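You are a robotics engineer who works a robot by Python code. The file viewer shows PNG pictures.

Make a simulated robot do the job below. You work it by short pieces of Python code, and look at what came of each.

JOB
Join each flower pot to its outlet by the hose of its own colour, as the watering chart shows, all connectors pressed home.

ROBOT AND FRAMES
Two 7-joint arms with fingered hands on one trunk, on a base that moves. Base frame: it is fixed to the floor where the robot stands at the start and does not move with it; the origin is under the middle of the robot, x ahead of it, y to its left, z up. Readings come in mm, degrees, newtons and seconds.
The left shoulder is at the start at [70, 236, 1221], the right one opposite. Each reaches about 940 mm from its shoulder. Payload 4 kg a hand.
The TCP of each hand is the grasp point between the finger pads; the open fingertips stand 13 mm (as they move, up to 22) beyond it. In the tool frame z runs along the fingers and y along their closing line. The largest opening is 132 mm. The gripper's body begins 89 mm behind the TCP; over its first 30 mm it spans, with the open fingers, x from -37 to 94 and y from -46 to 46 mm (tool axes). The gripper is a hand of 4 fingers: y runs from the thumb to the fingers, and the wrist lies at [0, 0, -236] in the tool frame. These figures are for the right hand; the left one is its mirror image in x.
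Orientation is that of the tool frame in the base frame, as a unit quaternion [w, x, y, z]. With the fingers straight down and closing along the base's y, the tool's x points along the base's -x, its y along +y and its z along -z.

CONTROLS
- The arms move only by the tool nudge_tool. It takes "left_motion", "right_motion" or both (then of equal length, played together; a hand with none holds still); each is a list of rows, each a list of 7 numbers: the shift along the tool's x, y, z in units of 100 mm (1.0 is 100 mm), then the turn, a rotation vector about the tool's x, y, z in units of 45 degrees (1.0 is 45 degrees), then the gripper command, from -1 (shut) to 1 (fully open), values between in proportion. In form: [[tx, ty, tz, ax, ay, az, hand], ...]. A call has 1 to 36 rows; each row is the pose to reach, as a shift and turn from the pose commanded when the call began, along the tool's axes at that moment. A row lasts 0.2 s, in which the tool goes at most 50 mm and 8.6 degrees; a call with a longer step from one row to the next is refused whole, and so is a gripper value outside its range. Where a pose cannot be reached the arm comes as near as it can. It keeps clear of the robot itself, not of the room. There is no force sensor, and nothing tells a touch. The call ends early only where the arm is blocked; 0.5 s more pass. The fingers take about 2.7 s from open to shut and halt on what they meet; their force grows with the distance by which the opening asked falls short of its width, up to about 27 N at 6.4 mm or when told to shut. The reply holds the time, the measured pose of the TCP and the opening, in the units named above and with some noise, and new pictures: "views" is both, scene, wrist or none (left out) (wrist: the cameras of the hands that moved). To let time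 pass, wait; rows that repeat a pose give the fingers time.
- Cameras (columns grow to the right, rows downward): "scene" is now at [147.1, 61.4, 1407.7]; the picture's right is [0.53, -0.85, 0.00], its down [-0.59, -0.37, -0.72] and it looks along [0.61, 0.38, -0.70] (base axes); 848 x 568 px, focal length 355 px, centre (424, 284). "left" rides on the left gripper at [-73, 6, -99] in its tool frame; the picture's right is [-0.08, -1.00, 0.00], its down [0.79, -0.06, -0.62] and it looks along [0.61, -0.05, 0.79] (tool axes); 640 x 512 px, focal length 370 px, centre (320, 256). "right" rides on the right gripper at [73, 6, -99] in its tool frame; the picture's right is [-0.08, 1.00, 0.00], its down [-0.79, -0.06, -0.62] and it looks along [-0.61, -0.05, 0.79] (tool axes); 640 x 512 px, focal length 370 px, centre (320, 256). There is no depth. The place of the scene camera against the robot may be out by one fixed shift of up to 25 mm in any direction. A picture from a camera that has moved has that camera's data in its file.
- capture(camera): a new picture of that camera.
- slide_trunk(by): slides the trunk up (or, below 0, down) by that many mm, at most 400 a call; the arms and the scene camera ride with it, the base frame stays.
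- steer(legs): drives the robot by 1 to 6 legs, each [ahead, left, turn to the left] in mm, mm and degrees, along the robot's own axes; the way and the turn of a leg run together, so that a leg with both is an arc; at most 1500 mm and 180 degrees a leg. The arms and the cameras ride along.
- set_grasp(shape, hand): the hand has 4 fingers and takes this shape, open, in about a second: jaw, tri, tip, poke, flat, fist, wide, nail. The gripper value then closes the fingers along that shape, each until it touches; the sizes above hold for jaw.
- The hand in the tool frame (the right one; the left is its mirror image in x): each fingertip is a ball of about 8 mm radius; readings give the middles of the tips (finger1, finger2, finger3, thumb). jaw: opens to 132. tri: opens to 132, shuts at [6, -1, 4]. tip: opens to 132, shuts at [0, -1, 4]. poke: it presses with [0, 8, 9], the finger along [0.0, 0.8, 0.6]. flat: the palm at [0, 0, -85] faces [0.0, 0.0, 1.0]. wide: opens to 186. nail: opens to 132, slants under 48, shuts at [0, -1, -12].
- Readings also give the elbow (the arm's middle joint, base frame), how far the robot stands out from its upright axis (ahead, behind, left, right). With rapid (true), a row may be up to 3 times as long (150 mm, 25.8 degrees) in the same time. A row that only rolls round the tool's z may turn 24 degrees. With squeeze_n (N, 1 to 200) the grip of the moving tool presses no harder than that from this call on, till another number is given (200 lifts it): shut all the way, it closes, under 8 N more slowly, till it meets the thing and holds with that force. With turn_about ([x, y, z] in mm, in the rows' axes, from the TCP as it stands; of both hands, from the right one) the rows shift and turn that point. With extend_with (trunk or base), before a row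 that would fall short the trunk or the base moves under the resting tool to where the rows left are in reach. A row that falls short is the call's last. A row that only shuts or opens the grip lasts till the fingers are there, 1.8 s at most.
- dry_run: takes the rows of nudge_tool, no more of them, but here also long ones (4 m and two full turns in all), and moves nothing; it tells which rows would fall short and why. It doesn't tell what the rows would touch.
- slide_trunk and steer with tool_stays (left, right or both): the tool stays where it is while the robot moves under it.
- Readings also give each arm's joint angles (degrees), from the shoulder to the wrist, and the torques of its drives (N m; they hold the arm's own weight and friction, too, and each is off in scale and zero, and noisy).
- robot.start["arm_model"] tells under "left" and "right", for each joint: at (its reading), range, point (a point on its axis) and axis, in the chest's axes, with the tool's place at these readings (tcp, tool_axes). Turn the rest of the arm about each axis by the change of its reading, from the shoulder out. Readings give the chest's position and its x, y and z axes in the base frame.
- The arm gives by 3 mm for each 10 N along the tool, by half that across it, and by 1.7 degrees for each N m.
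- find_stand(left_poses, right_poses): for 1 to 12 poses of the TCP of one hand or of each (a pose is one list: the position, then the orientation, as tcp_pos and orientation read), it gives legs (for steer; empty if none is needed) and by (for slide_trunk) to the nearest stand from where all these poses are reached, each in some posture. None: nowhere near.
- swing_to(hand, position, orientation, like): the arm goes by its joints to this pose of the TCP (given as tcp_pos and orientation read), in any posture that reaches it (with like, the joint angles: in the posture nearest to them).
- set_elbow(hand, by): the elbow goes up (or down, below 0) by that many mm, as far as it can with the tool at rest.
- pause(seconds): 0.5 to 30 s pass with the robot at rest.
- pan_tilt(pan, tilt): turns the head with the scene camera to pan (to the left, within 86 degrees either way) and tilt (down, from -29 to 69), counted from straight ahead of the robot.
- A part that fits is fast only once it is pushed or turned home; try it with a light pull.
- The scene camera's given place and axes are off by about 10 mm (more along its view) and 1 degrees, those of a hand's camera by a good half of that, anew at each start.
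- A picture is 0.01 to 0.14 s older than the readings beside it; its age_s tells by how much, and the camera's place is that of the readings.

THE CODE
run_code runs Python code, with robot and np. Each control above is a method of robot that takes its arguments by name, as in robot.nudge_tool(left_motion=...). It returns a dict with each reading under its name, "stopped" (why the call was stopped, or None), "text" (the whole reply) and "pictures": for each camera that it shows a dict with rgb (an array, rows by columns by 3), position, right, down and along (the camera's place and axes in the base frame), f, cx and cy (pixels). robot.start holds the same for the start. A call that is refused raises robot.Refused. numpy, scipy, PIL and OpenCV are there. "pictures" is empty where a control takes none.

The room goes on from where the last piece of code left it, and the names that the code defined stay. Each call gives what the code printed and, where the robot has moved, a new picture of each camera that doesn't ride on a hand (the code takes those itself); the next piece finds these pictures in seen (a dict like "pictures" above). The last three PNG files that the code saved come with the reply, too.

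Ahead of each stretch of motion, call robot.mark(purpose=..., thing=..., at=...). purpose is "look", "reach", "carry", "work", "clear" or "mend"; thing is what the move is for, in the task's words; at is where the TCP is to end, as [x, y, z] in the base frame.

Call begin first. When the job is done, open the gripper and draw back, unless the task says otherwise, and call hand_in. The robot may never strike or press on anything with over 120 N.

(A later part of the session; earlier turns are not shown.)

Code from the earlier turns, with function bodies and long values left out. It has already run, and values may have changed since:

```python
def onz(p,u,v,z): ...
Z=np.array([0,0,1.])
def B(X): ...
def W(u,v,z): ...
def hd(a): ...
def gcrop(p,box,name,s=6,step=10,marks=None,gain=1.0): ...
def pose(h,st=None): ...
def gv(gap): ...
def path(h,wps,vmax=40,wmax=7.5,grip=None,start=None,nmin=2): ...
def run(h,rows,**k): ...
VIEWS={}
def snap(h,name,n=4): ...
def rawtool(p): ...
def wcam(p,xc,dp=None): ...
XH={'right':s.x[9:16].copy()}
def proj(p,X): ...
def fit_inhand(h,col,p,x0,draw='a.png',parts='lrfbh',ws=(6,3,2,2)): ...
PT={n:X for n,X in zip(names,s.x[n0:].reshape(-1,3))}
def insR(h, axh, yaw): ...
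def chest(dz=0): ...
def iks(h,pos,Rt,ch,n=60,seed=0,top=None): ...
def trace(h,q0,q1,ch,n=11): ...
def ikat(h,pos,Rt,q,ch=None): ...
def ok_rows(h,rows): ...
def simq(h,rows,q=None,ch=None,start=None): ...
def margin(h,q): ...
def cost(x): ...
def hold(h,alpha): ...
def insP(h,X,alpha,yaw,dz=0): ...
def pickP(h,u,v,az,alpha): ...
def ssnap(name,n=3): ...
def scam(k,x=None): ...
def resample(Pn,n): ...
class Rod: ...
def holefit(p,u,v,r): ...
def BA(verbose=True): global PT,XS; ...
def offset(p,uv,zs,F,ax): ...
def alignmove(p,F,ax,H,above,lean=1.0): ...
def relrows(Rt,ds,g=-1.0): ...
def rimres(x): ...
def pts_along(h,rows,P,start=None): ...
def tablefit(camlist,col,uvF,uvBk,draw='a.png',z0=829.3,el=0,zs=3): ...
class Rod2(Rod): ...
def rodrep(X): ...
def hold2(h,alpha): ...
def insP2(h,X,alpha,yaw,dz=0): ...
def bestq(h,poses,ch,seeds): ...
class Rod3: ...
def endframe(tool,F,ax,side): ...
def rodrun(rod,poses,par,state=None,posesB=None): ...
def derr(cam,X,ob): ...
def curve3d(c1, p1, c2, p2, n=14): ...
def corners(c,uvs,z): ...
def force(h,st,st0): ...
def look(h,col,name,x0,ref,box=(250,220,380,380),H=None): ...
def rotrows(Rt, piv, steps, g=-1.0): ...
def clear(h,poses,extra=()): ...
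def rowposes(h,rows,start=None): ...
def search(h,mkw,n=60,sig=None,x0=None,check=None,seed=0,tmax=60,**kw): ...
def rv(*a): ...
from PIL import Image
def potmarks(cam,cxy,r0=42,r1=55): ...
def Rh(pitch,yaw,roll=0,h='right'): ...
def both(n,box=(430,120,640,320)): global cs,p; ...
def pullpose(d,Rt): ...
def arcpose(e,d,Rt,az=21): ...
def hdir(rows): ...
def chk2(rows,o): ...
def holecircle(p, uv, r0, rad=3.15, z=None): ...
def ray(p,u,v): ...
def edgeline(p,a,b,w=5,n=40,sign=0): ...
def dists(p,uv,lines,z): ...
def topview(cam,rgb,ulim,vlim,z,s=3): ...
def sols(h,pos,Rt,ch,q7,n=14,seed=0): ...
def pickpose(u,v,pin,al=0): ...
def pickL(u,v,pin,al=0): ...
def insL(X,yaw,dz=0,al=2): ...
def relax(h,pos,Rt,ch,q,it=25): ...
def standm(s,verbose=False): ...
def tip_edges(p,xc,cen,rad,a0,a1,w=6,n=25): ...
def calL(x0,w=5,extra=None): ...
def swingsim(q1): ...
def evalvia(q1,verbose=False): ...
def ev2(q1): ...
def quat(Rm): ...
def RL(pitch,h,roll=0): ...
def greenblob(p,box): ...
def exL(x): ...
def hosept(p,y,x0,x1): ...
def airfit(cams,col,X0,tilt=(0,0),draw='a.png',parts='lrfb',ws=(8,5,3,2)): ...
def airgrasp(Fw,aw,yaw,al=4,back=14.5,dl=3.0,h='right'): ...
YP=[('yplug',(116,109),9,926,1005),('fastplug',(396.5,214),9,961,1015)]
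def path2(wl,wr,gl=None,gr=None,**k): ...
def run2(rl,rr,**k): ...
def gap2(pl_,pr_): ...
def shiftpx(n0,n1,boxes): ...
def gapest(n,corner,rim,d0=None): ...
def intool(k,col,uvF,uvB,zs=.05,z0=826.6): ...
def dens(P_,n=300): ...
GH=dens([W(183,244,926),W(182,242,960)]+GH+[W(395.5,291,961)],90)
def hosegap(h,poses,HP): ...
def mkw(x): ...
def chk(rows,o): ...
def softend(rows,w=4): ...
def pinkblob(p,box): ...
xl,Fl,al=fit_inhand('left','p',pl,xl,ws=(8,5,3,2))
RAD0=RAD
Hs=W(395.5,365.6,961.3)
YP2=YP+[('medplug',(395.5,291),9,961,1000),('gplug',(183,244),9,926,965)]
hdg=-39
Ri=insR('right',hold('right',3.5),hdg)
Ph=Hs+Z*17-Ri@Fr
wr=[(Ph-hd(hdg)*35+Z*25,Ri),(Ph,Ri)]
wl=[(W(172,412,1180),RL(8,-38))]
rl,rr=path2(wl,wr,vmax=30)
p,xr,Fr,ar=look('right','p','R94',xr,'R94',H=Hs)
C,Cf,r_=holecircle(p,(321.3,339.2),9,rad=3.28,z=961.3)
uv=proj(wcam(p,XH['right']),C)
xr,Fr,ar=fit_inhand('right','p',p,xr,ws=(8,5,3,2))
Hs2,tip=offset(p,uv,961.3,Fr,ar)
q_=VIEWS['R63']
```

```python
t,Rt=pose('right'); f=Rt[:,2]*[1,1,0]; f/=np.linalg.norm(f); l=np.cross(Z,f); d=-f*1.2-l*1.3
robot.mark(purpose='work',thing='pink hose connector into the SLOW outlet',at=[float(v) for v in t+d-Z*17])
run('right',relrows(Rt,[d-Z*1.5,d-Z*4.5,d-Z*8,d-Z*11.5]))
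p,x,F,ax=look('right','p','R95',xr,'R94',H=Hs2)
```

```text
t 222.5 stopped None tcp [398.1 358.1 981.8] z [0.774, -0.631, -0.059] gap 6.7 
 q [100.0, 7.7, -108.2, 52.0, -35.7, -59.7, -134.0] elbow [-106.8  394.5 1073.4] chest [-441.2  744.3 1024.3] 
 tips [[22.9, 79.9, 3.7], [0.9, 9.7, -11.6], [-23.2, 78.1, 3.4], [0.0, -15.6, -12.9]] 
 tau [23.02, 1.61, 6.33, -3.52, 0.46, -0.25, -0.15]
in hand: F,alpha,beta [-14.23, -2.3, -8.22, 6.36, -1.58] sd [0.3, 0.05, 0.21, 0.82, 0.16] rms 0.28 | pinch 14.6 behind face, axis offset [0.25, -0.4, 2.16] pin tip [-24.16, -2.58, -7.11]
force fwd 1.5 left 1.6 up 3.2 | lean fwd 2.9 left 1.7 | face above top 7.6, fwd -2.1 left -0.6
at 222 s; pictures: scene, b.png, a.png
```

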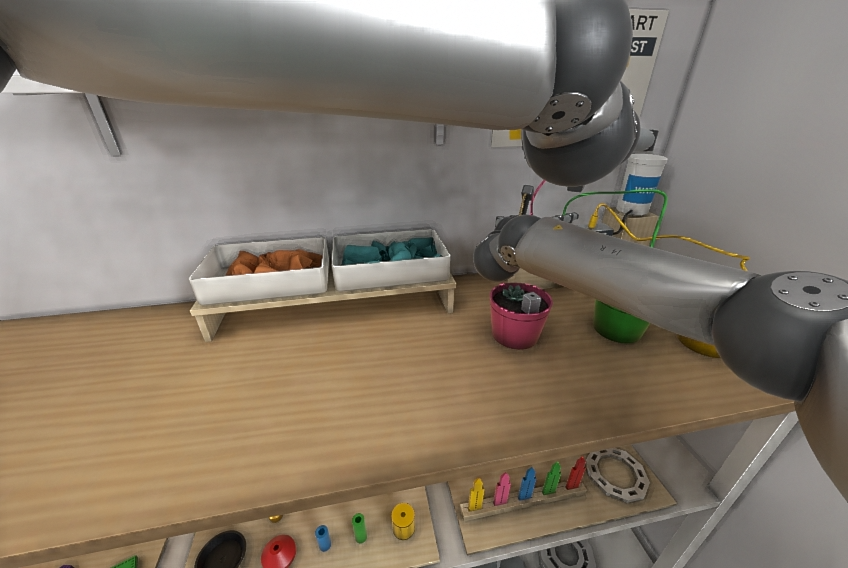

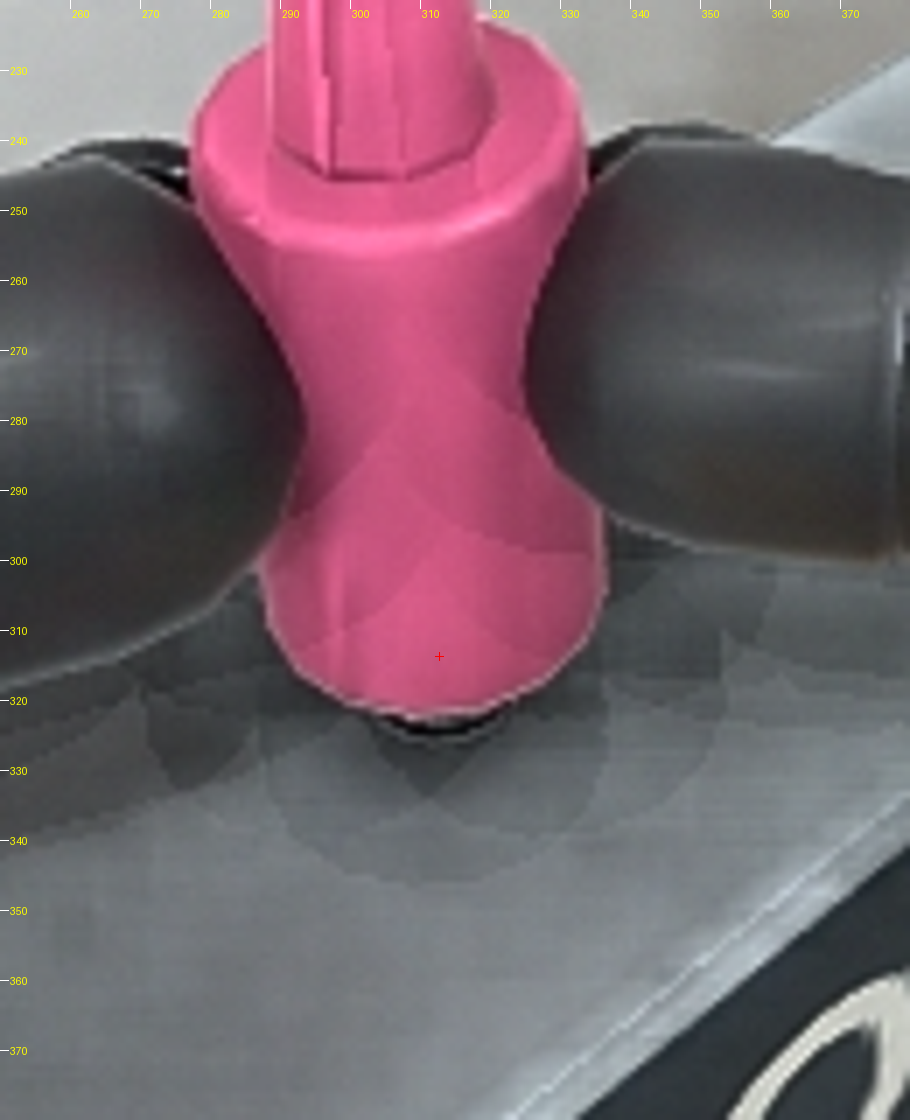

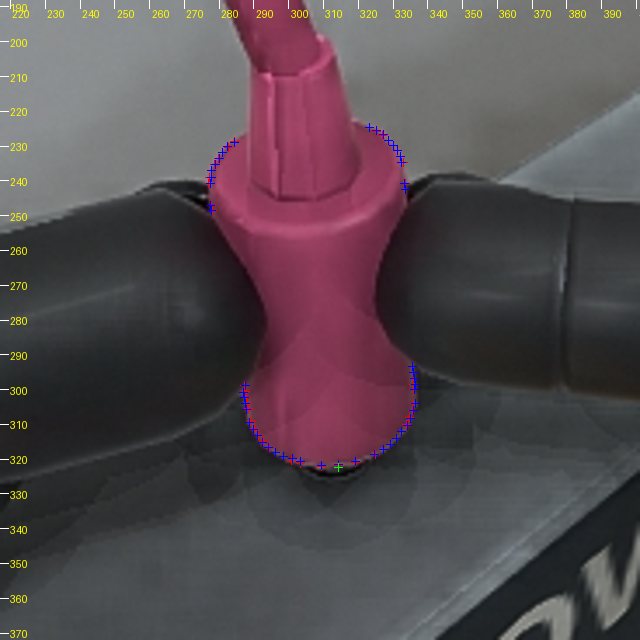

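```python
t,Rt=pose('right'); d=f*0.8+l*0.5
run('right',relrows(Rt,[d*.5-Z*3,d-Z*7,d-Z*11,d-Z*14.5,d-Z*17]))
p,x,F,ax=look('right','p','R96',x,'R94',H=Hs2)
```

```text
t 223.9 stopped None tcp [398.3 358.4 974.3] z [0.772, -0.633, -0.056] gap 6.7 
 q [99.1, 7.1, -109.2, 50.9, -34.3, -59.7, -133.8] elbow [-108.1  401.2 1070.4] chest [-442.1  744.8 1025. ] 
 tips [[22.6, 77.9, 4.0], [0.9, 9.7, -11.6], [-23.7, 76.6, 3.8], [0.0, -15.6, -12.9]] 
 tau [12.6, 2.37, 3.82, -1.86, -1.15, 1.67, -0.17]
in hand: F,alpha,beta [-13.53, -2.12, -8.19, 4.9, -0.43] sd [0.35, 0.05, 0.24, 1.08, 0.18] rms 0.4 | pinch 13.8 behind face, axis offset [0.23, -0.52, 2.63] pin tip [-23.5, -2.19, -7.34]
force fwd -0.1 left 1.8 up 15.1 | lean fwd 1.7 left 0.8 | face above top 0.7, fwd -1.9 left -0.1
at 224 s; pictures: scene, b.png, a.png
```

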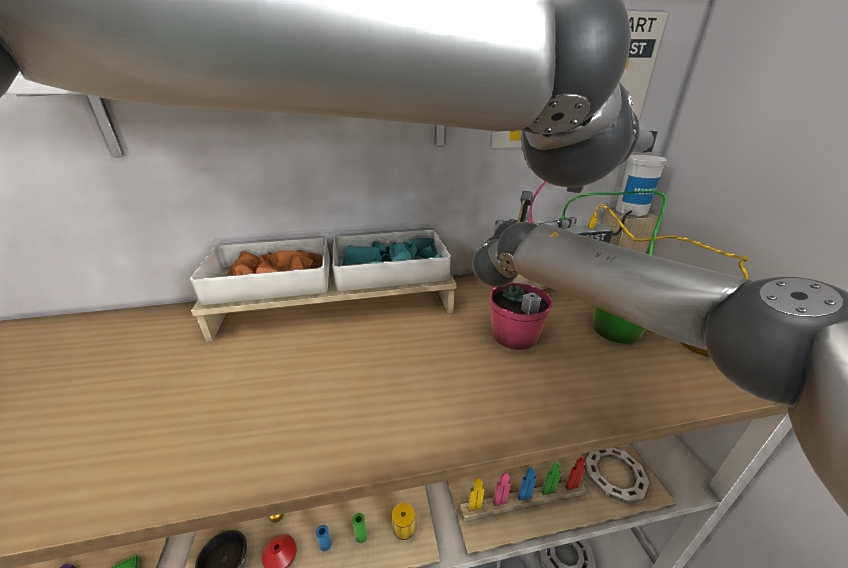

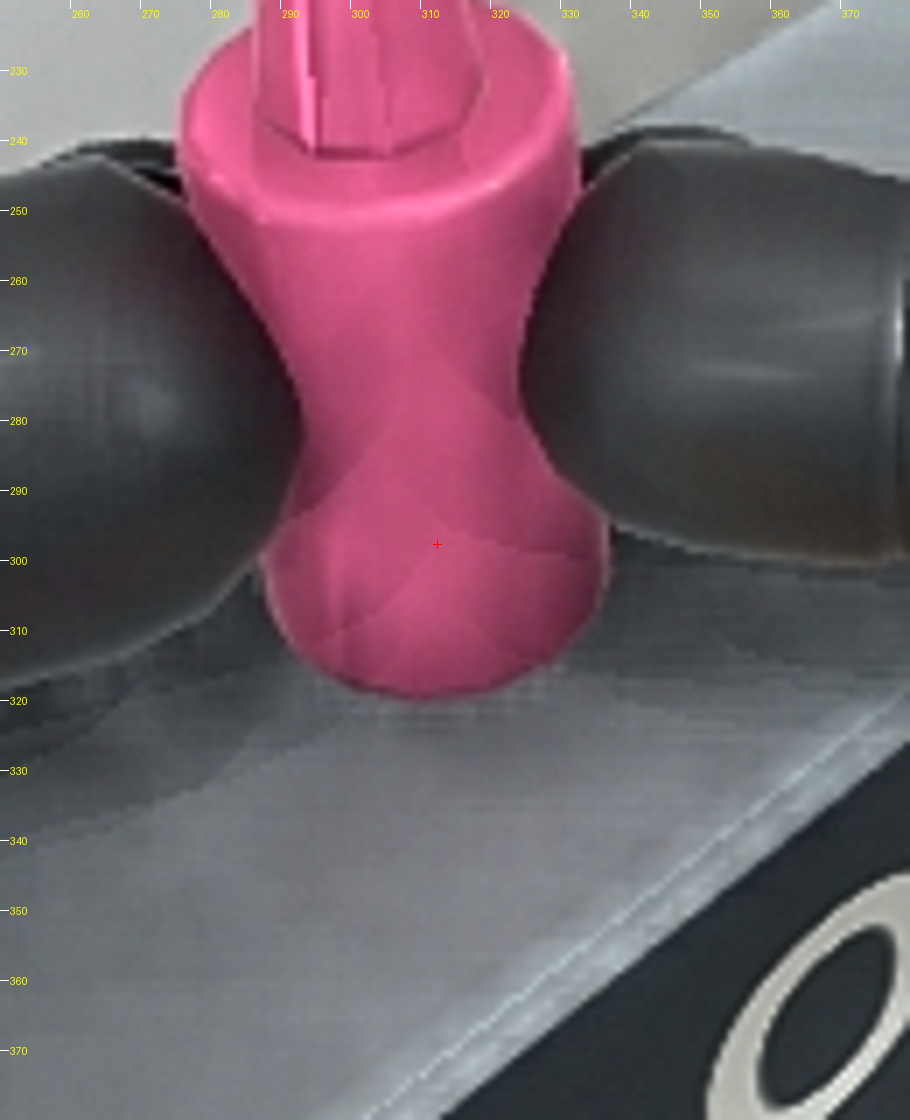

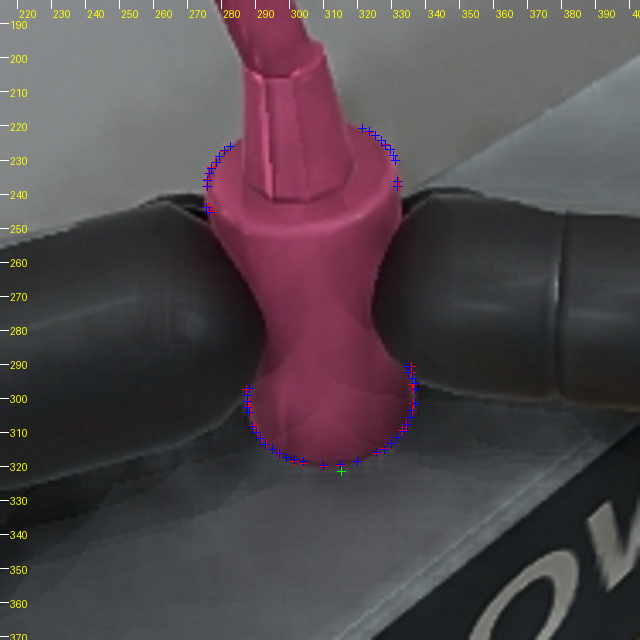

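```python
def frontdist(name,uv,v0,v1,h='right',ue=377.3,ze=959.5):
    q_=VIEWS[name]; c=wcam(q_,XH[h]); a=proj(c,W(ue,v0,ze)); b=proj(c,W(ue,v1,ze))
    E=edgeline(q_,a,b,w=9,sign=0); Eb=np.array([B(onz(c,*e,ze))[:2] for e in E]); m=np.median(Eb,axis=0); k=np.polyfit(Eb[:,1],Eb[:,0],1)
    X=B(onz(c,*uv,961.3)); return round(float(X[0]-np.polyval(k,X[1])),2),round(float(np.std(Eb[:,0]-np.polyval(k,Eb[:,1]))),2),np.round(a),np.round(b)
def facecentre(name,col,x0,h='right'):
    q_=VIEWS[name]; x_,F_,a_=fit_inhand(h,col,q_,x0,draw=None,ws=(8,5,3,2)); t,Rt=q_['tool']; return proj(wcam(q_,XH[h]),t+Rt@F_)
print('hole',frontdist('R94',uv,355,395))
print('face',frontdist('R96',facecentre('R96','p',x),355,395))
print('face R95',frontdist('R95',facecentre('R95','p',x),355,395))
print('green hole',frontdist('R65',(310.2,330.7),280,320))
for k in ['R67','R68','R70']: print('green',k,frontdist(k,facecentre(k,'g',[-12,-2.7,-8,4,0]),280,320))
print('green released',frontdist('R71',facecentre('R71','g',[-11,-2.7,-8,4,0]),280,320))
```

```text
hole (19.63, 0.01, array([383., 359.]), array([278., 448.]))
in hand: F,alpha,beta [-13.5, -2.11, -8.22, 4.98, -0.43] sd [0.35, 0.05, 0.24, 1.05, 0.18] rms 0.4 | pinch 13.8 behind face, axis offset [0.23, -0.51, 2.59] pin tip [-23.46, -2.19, -7.35]
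face (19.45, 0.58, array([379., 317.]), array([263., 406.]))
in hand: F,alpha,beta [-14.24, -2.3, -8.21, 6.31, -1.57] sd [0.29, 0.05, 0.21, 0.81, 0.16] rms 0.28 | pinch 14.6 behind face, axis offset [0.25, -0.4, 2.18] pin tip [-24.18, -2.58, -7.12]
face R95 (24.34, 0.53, array([376., 333.]), array([266., 421.]))
green hole (19.71, 0.01, array([372., 356.]), array([254., 433.]))
in hand: F,alpha,beta [-13.24, -2.7, -7.95, 4.53, -0.57] sd [0.26, 0.05, 0.19, 0.83, 0.17] rms 0.36 | pinch 13.5 behind face, axis offset [0.25, -1.07, 2.98] pin tip [-23.21, -2.8, -7.16]
green R67 (19.62, 0.02, array([376., 324.]), array([249., 403.]))
in hand: F,alpha,beta [-11.39, -2.84, -7.55, 3.81, -0.43] sd [0.29, 0.06, 0.2, 1.02, 0.2] rms 0.35 | pinch 11.7 behind face, axis offset [0.25, -1.25, 3.67] pin tip [-21.37, -2.91, -6.89]
green R68 (19.42, 0.02, array([379., 319.]), array([248., 400.]))
in hand: F,alpha,beta [-12.26, -2.85, -7.86, 2.84, -0.56] sd [0.26, 0.06, 0.18, 0.91, 0.18] rms 0.35 | pinch 12.5 behind face, axis offset [0.19, -1.23, 3.53] pin tip [-22.25, -2.95, -7.36]
green R70 (19.78, 0.02, array([380., 325.]), array([251., 404.]))
in hand: F,alpha,beta [-10.4, -3.53, -9.29, 5.76, -2.48] sd [0.26, 0.04, 0.18, 0.83, 0.16] rms 0.23 | pinch 10.7 behind face, axis offset [0.23, -1.57, 1.64] pin tip [-20.34, -3.96, -8.29]
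green released (19.94, 0.02, array([374., 324.]), array([242., 404.]))
at 224 s; pictures: none, as the robot has not moved
```

```python
t,Rt=pose('right')
run('right',relrows(Rt,[Z*4.5,Z*10,Z*14,Z*15.8]))
p,x,F,ax=look('right','p','R97',x,'R94',H=Hs2)
shiftpx('R96','R97',[(345,330,409,394),(292,302,332,332)])
print('face',frontdist('R97',facecentre('R97','p',x),355,395))
```

```text
t 225.1 stopped None tcp [399.7 357.5 977.6] z [0.773, -0.63, -0.067] gap 7.1 
 q [99.8, 7.4, -108.6, 51.5, -35.7, -59.3, -133.9] elbow [-105.9  395.7 1071. ] chest [-440.   743.6 1024.2] 
 tips [[22.6, 77.9, 4.0], [0.9, 9.7, -11.6], [-23.7, 76.6, 3.8], [0.0, -15.6, -12.9]] 
 tau [32.12, 2.5, 8.21, -5.04, 2.12, -1.64, -0.05]
in hand: F,alpha,beta [-14.62, -2.03, -9.43, 3.69, -0.57] sd [0.28, 0.05, 0.2, 0.86, 0.18] rms 0.32 | pinch 14.8 behind face, axis offset [0.11, -0.38, 1.62] pin tip [-24.6, -2.13, -8.79]
force fwd -1.8 left -0.2 up -6.8 | lean fwd -0.1 left 0.4 | face above top 2.3, fwd -1.5 left -0.3
(345, 330, 409, 394) 0.944 [-0.11999999731779099, 8.359999656677246]
(292, 302, 332, 332) 0.759 [0.6800000071525574, 7.230000019073486]
in hand: F,alpha,beta [-14.61, -2.03, -9.44, 3.7, -0.58] sd [0.29, 0.05, 0.2, 0.87, 0.18] rms 0.32 | pinch 14.8 behind face, axis offset [0.11, -0.38, 1.61] pin tip [-24.59, -2.13, -8.79]
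face (20.58, 0.23, array([379., 328.]), array([263., 419.]))
at 225 s; pictures: scene, b.png, a.png
```

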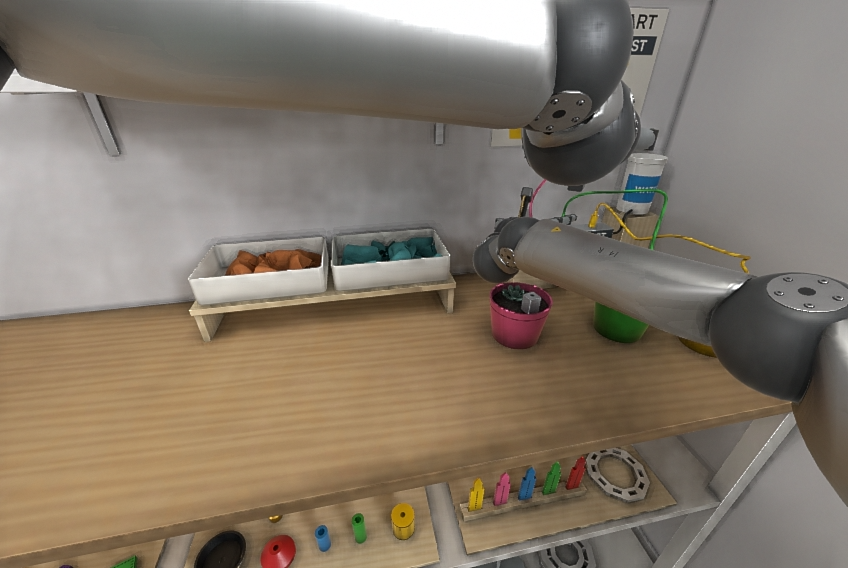

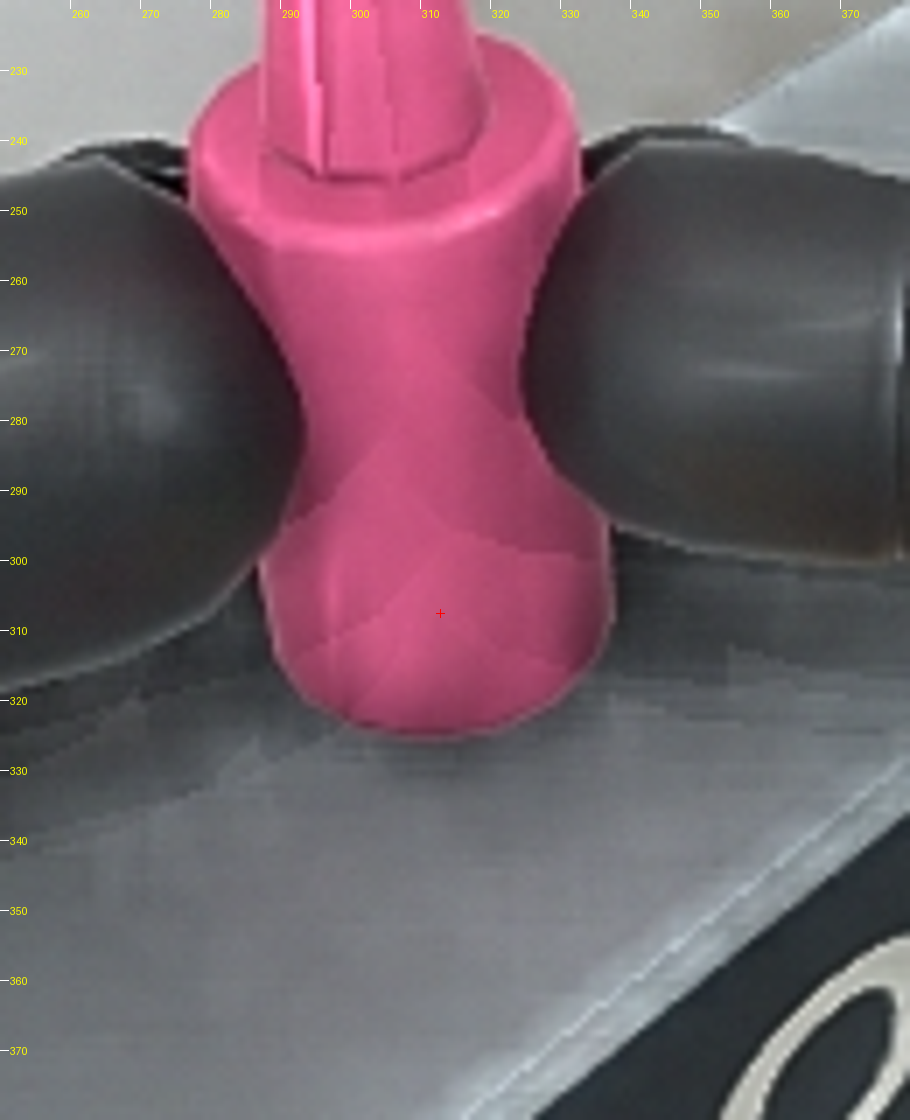

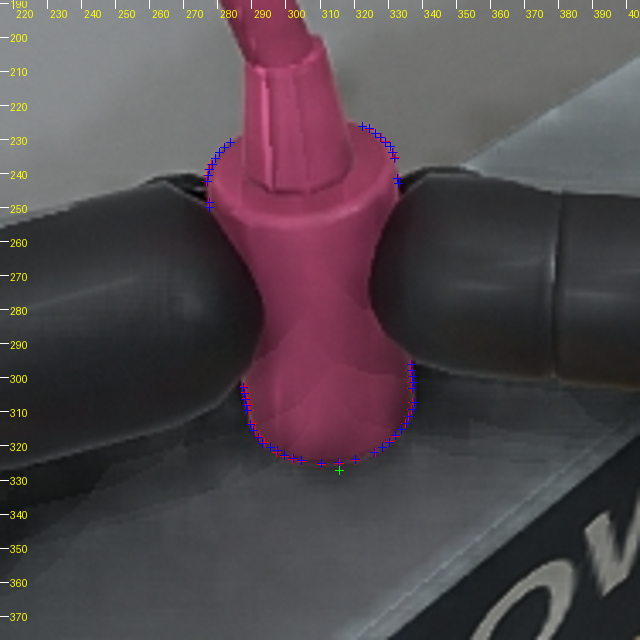

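```python
t,Rt=pose('right')
robot.mark(purpose='work',thing='pink hose connector pressed home again in the SLOW outlet',at=[float(v) for v in t-Z*3])
run('right',relrows(Rt,[-Z*4.5,-Z*10,-Z*14,-Z*16]))
p,x,F,ax=look('right','p','R98',x,'R94',H=Hs2)
shiftpx('R96','R98',[(345,330,409,394),(292,302,332,332)])
print('face',frontdist('R98',facecentre('R98','p',x),355,395))
```

```text
t 226.2 stopped None tcp [398.2 359.4 975.6] z [0.772, -0.633, -0.053] gap 7.0 
 q [99.2, 7.1, -109.4, 50.9, -34.4, -59.6, -133.5] elbow [-104.8  397.2 1070.9] chest [-442.8  744.5 1024.9] 
 tips [[22.6, 77.9, 4.0], [0.9, 9.7, -11.6], [-23.7, 76.6, 3.8], [0.0, -15.6, -12.9]] 
 tau [14.05, 2.53, 3.67, -2.24, -0.91, 1.4, -0.2]
in hand: F,alpha,beta [-13.65, -2.23, -8.59, 4.53, -0.72] sd [0.36, 0.06, 0.24, 1.08, 0.18] rms 0.39 | pinch 13.9 behind face, axis offset [0.19, -0.56, 2.31] pin tip [-23.62, -2.36, -7.8]
force fwd -0.8 left 1.8 up 13.6 | lean fwd 1.5 left 1.2 | face above top 1.5, fwd -2.4 left -0.3
(345, 330, 409, 394) 0.997 [-0.5400000214576721, 1.7599999904632568]
(292, 302, 332, 332) 0.905 [-0.3700000047683716, 1.8200000524520874]
in hand: F,alpha,beta [-13.65, -2.24, -8.59, 4.55, -0.72] sd [0.35, 0.06, 0.24, 1.06, 0.18] rms 0.39 | pinch 13.9 behind face, axis offset [0.19, -0.56, 2.31] pin tip [-23.62, -2.36, -7.79]
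face (19.6, 0.52, array([378., 319.]), array([262., 408.]))
at 226 s; pictures: scene, b.png, a.png
```

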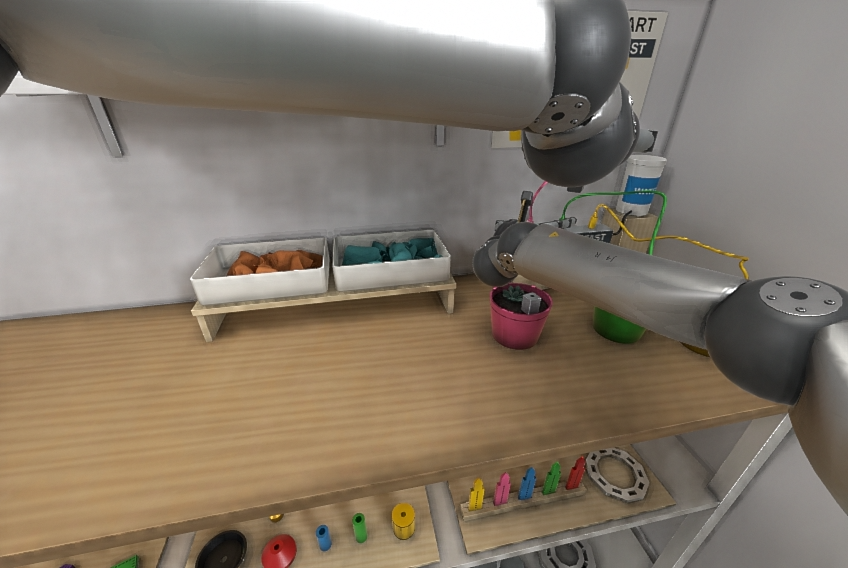

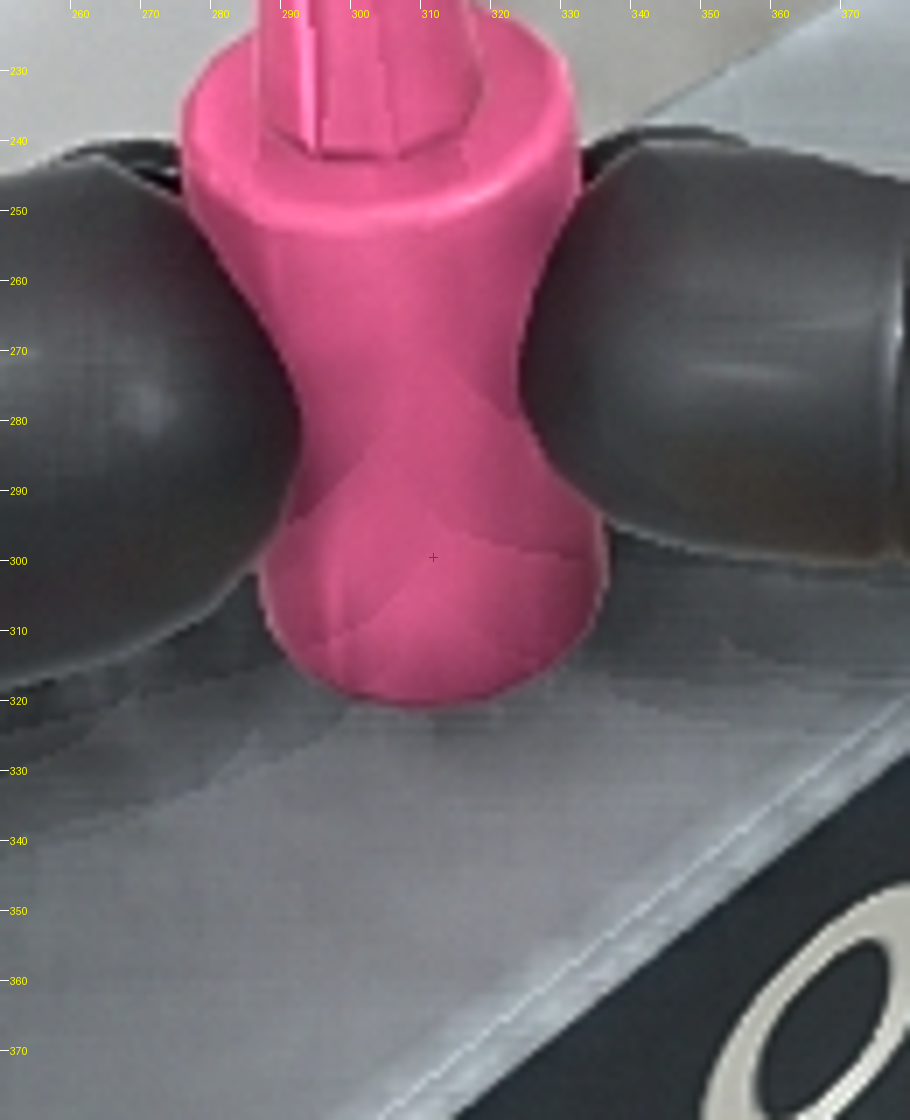

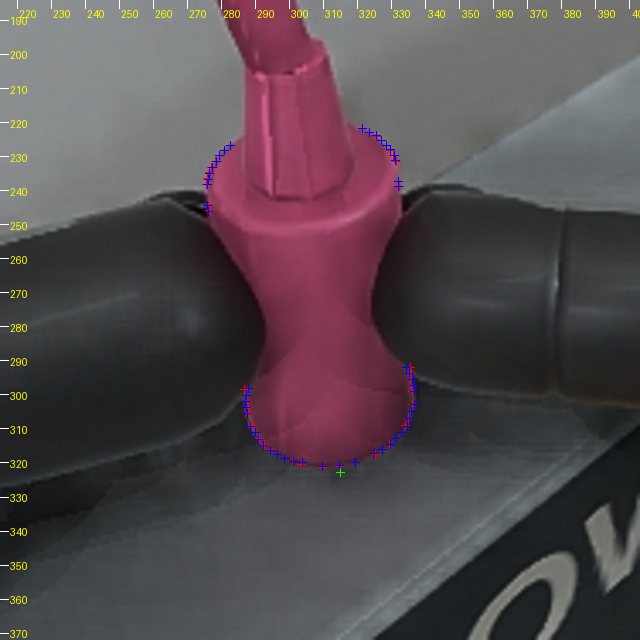

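```python
t,Rt=pose('right')
run('right',relrows(Rt,[Z*4,Z*8.5,Z*11.4]))
p,x,F,ax=look('right','p','R99',x,'R94',H=Hs2)
shiftpx('R98','R99',[(345,330,409,394),(292,302,332,332)])
print('face',frontdist('R99',facecentre('R99','p',x),355,395))
```

```text
t 227.2 stopped None tcp [400.8 358.6 976.4] z [0.774, -0.631, -0.063] gap 7.4 
 q [99.7, 7.3, -109.0, 51.4, -35.4, -59.3, -133.6] elbow [-108.9  395.6 1072. ] chest [-440.8  743.5 1023.9] 
 tips [[22.6, 77.9, 4.0], [0.9, 9.7, -11.6], [-23.7, 76.6, 3.8], [0.0, -15.6, -12.9]] 
 tau [27.54, 3.19, 6.77, -4.96, 1.11, -0.91, -0.06]
in hand: F,alpha,beta [-14.22, -2.13, -9.2, 3.52, -0.69] sd [0.28, 0.05, 0.19, 0.88, 0.18] rms 0.31 | pinch 14.4 behind face, axis offset [0.12, -0.45, 1.92] pin tip [-24.2, -2.25, -8.58]
force fwd -2.2 left 1.2 up -1.1 | lean fwd -0.1 left 0.8 | face above top 2.1, fwd -1.0 left 0.5
(345, 330, 409, 394) 0.97 [0.38999998569488525, 3.9700000286102295]
(292, 302, 332, 332) 0.946 [0.44999998807907104, 2.4800000190734863]
in hand: F,alpha,beta [-14.23, -2.13, -9.18, 3.53, -0.7] sd [0.28, 0.05, 0.19, 0.88, 0.18] rms 0.31 | pinch 14.4 behind face, axis offset [0.12, -0.45, 1.93] pin tip [-24.21, -2.25, -8.57]
face (20.22, 0.01, array([381., 327.]), array([266., 418.]))
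at 227 s; pictures: scene, b.png, a.png
```

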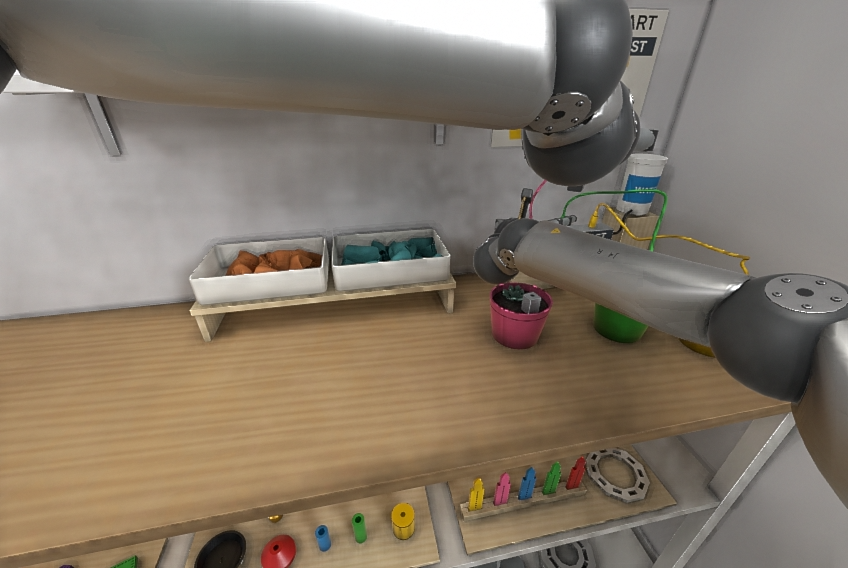

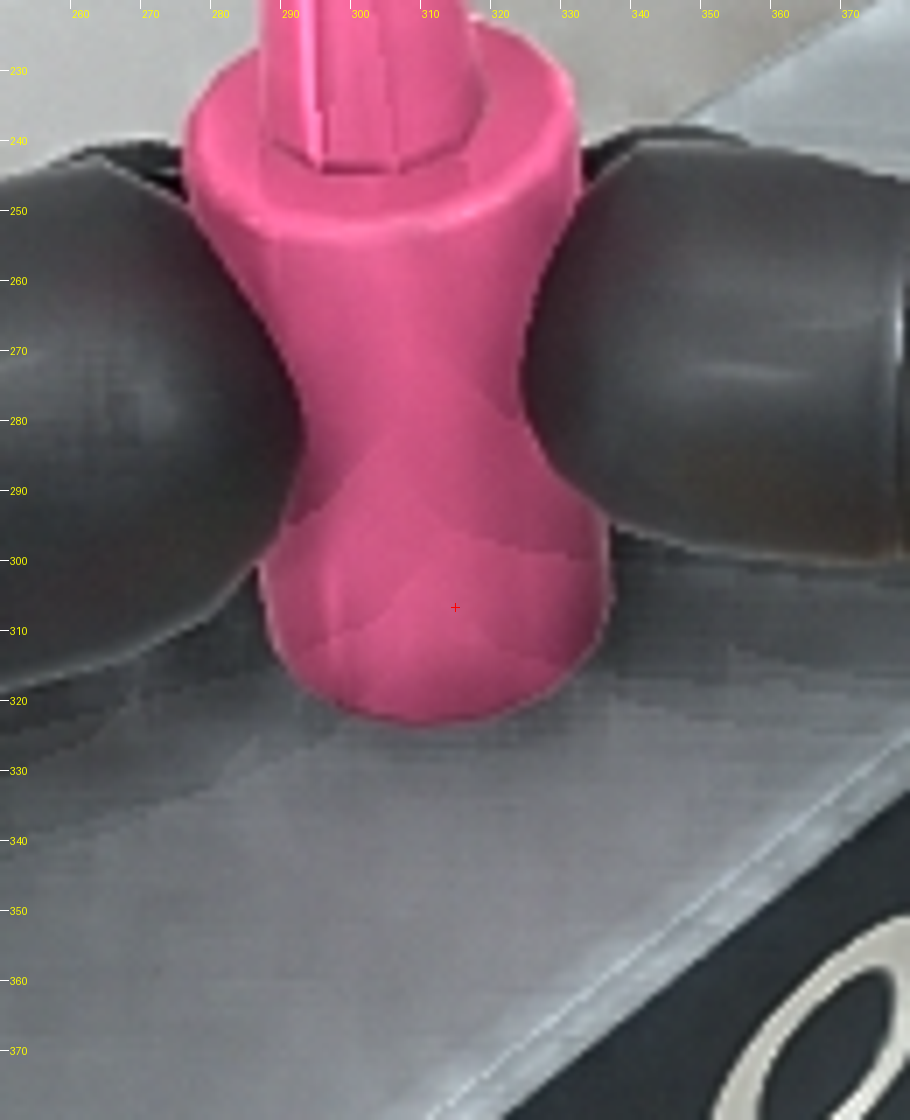

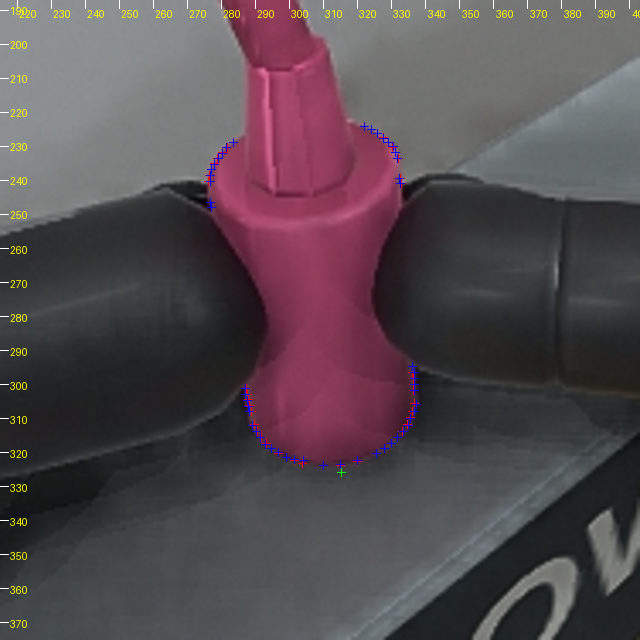

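```python
t,Rt=pose('right'); f=Rt[:,2]*[1,1,0]; f/=np.linalg.norm(f)
for w2,w3,pk in [((280,405,1012),(140,365,1035),(40,200,1105)),((280,400,1010),(130,365,1030),(40,190,1100)),((270,400,1010),(120,350,1035),(30,180,1110))]:
    wr=[(t-f*45+Z*14,Rt),(W(*w2),Rh(3,-28)),(W(*w3),Rh(5,-20)),(W(*pk),Rh(13,-20))]
    rr=path('right',wr); o=simq('right',rr); P_=rowposes('right',rr)
    print(len(rr),[round(margin('right',a[0])) for a in o],o[-1][0].round(),clear('right',P_[1:],YP2),hosegap('right',P_,GH),gap2([pose('left')]*len(P_),P_),ok_rows('right',rr))
```

```text
15 [30, 32, 35, 32, 28, 19, 12, 10, 9, 10, 11, 11, 14, 17, 18] [ 111.   82.  -74.  126.  -63.  -32. -142.] {'manif': (19, 3)} [36, 59, 87, 81, 66, 59, 65, 73, 91, 114, 139, 155, 167, 175, 178] [108, 91, 60, 45, 54, 55, 45, 42, 51, 67, 92, 93, 103, 116, 122] (True, 'every row is in reach')
15 [30, 33, 35, 33, 28, 19, 9, 5, 5, 8, 9, 11, 14, 17, 19] [ 108.   84.  -73.  125.  -60.  -31. -145.] {'manif': (19, 3)} [36, 60, 88, 76, 60, 57, 65, 78, 98, 121, 145, 156, 165, 172, 175] [108, 90, 60, 48, 58, 56, 48, 49, 62, 78, 101, 102, 113, 126, 131] (True, 'every row is in reach')
16 [30, 32, 35, 32, 29, 20, 12, 6, 10, 11, 9, 9, 11, 15, 18, 19] [ 107.   85.  -69.  125.  -61.  -29. -146.] {'manif': (19, 3)} [35, 58, 86, 78, 63, 57, 62, 69, 86, 108, 134, 154, 165, 176, 185, 189] [108, 92, 63, 49, 57, 58, 50, 46, 56, 71, 92, 100, 106, 120, 134, 139] (True, 'every row is in reach')
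at 227 s; pictures: scene
```

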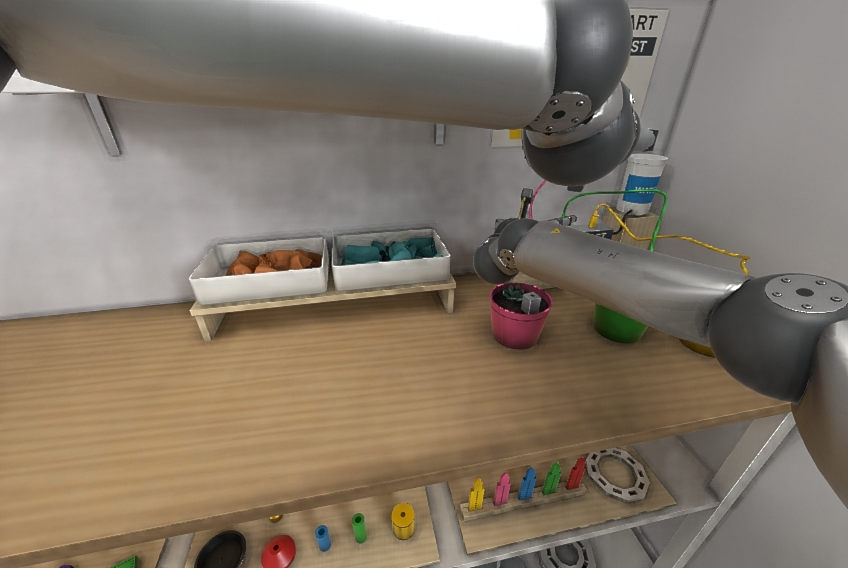

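```python
t,Rt=pose('right')
robot.mark(purpose='clear',thing='pink hose connector in the SLOW outlet',at=[float(v) for v in W(40,200,1105)])
run('right',relrows(Rt,[-Z*1.5])+relrows(Rt,[-Z*1.5],gv(34)))
p=snap('right','R100',2); p['tool']=rawtool(p); Image.fromarray(p['rgb']).save('b.png')
print('face',frontdist('R100',facecentre('R100','p',x),355,395))
```

```text
t 229.5 stopped None tcp [402.  357.3 975.3] z [0.774, -0.63, -0.063] gap 35.0 
 q [99.6, 7.2, -109.1, 51.2, -35.3, -59.2, -133.6] elbow [-108.9  395.6 1072. ] chest [-440.6  743.2 1024. ] 
 tips [[23.2, 101.8, -12.6], [0.3, 25.3, -10.7], [-22.8, 102.5, -11.4], [-0.1, -27.3, -13.2]] 
 tau [26.21, 1.56, 6.97, -3.45, 1.05, -0.64, -0.1]
in hand: F,alpha,beta [-13.16, -2.11, -10.22, 6.69, -2.03] sd [0.28, 0.04, 0.2, 0.77, 0.15] rms 0.24 | pinch 13.3 behind face, axis offset [0.03, -0.14, 0.24] pin tip [-23.08, -2.46, -9.05]
face (19.72, 0.01, array([383., 326.]), array([265., 418.]))
at 229 s; pictures: scene, b.png
```

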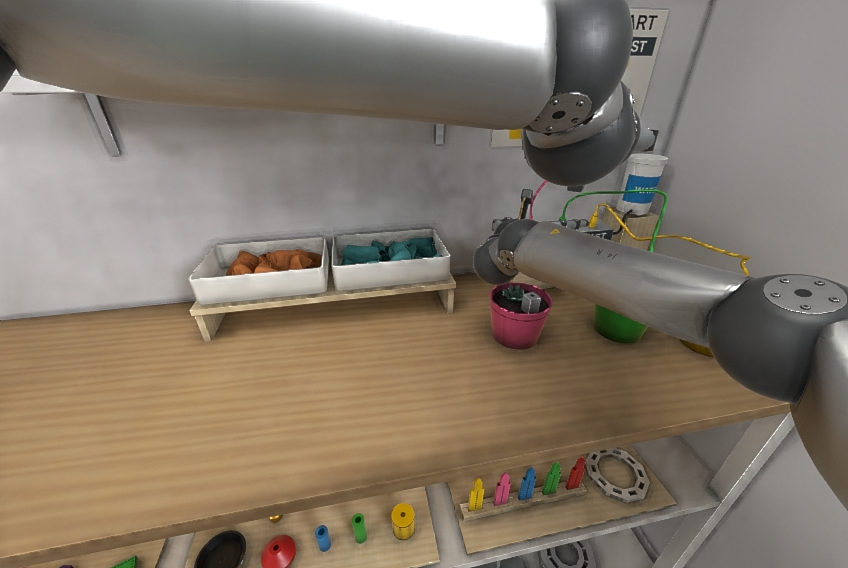

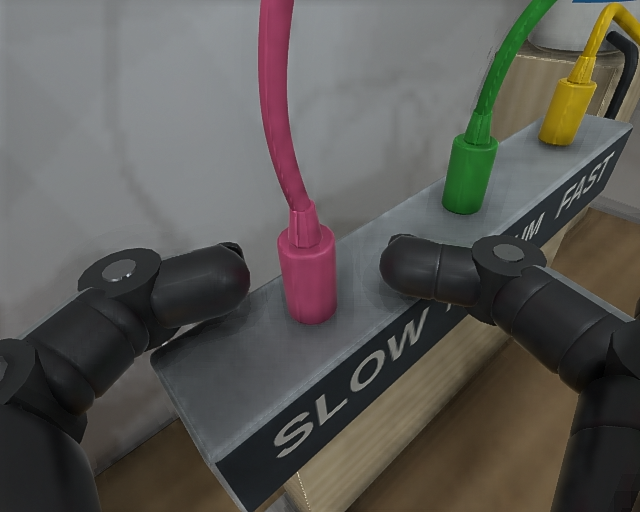

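```python
c=wcam(p,XH['right']); c['rgb']=p['rgb']
for col,X0,v0,v1 in [('p',Hs2,355,395),('g',W(395.5,291,961.3),250,275),('y',W(395.5,216,961.3),195,235)]:
    Fw,aw=airfit([c],col,X0,draw=None)
    uv_=proj(c,Fw); print(col,B(onz(c,*uv_,961.3)),frontdist('R100',uv_,v0,v1))
gcrop(p,(420,40,640,240),'b.png',4.5,gain=1.5)
t,Rt=pose('right'); f=Rt[:,2]*[1,1,0]; f/=np.linalg.norm(f)
wr=[(t-f*45+Z*14,Rt),(W(280,405,1012),Rh(3,-28)),(W(140,365,1035),Rh(5,-20)),(W(40,200,1105),Rh(13,-20))]
rr=path('right',wr); ok=ok_rows('right',rr); print(ok)
```

```text
face [394.6, 366.4, 963.3, 4.4, -0.9] sd [0.12, 0.08, 0.2, 0.48, 0.33] rms 0.21
p [396.1 365.4 961.3] (19.83, 0.01, array([383., 326.]), array([265., 418.]))
face [396.2, 291.4, 962.1, 3.2, -2.5] sd [0.15, 0.25, 0.24, 0.66, 1.18] rms 0.16
g [396.7 290.3 961.3] (19.45, 0.53, array([562., 185.]), array([530., 210.]))
face [397.1, 216.2, 961.5, 1.4, 3.1] sd [0.26, 0.77, 0.22, 0.64, 1.81] rms 0.15
y [397.3 215.7 961.3] (21.29, 1.67, array([618., 140.]), array([579., 171.]))
(True, 'every row is in reach')
at 229 s; pictures: scene, b.png
```

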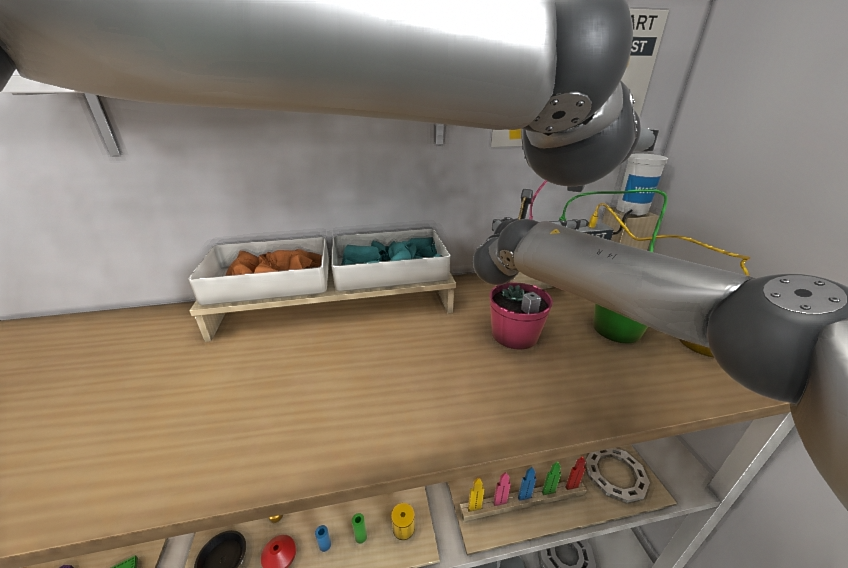

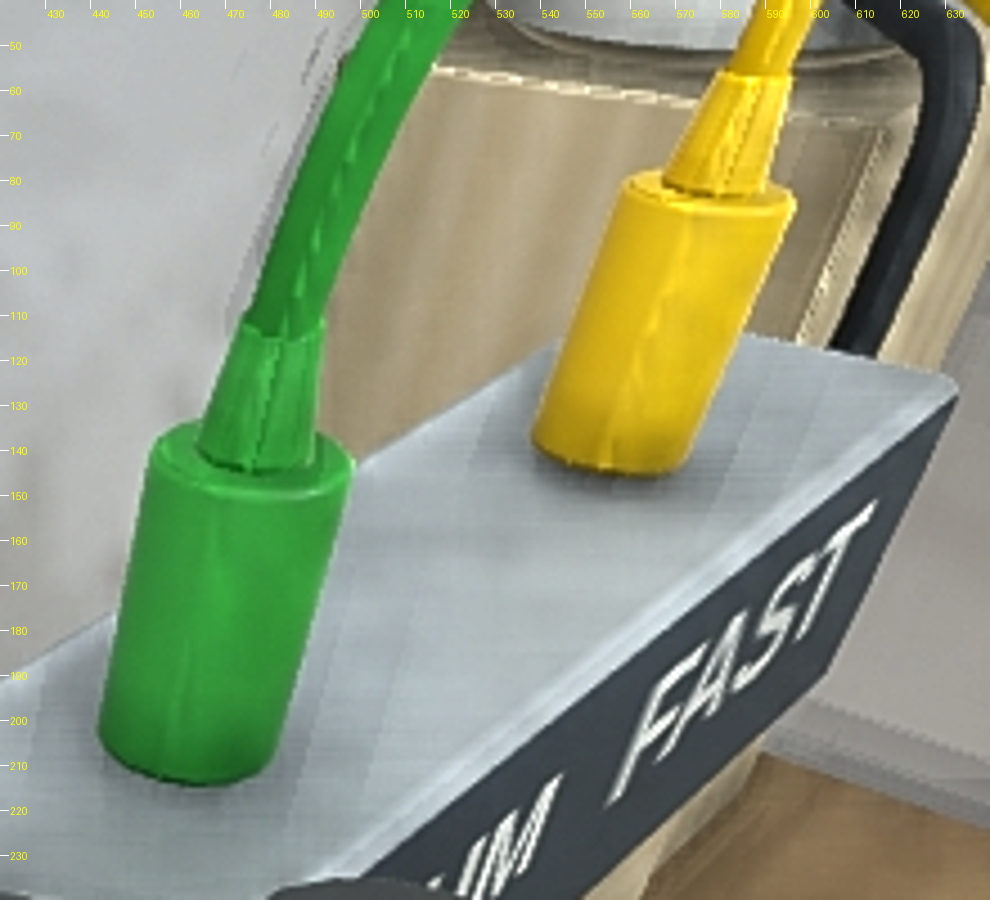

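```python
run('right',rr)
pl=snap('left','L101',1); pl['tool']=rawtool(pl); pr=snap('right','R101',1); pr['tool']=rawtool(pr)
im=Image.new('RGB',(1280,512)); im.paste(Image.fromarray(pl['rgb']),(0,0)); im.paste(Image.fromarray(pr['rgb']),(640,0)); im.save('b.png')
RAD=RAD0; xl,Fl,al=fit_inhand('left','p',pl,xl,ws=(8,5,3,2))
print(proj(wcam(pl,XH['left']),PT['psock']))
```

```text
t 233.6 stopped None tcp [  37.1  202.3 1104.3] z [0.916, -0.332, -0.226] gap 35.0 
 q [103.9, 82.6, -66.0, 126.7, -64.1, -32.0, -142.1] elbow [-456.7  152.6 1054.4] chest [-443.   742.2 1023.5] 
 tips [[23.2, 102.8, -11.5], [0.3, 25.3, -10.7], [-22.8, 102.5, -11.4], [-0.1, -27.3, -13.2]] 
 tau [9.8, -3.25, 8.91, -3.04, 1.37, -0.63, -0.09]
in hand: F,alpha,beta [13.85, -2.24, -10.02, -2.18, -0.7] sd [0.31, 0.05, 0.2, 1.17, 0.16] rms 0.3 | pinch 13.8 behind face, axis offset [0.09, -0.57, 2.51] pin tip [23.84, -2.36, -10.4]
[239.2 452.5]
at 234 s; pictures: scene, b.png, a.png
```

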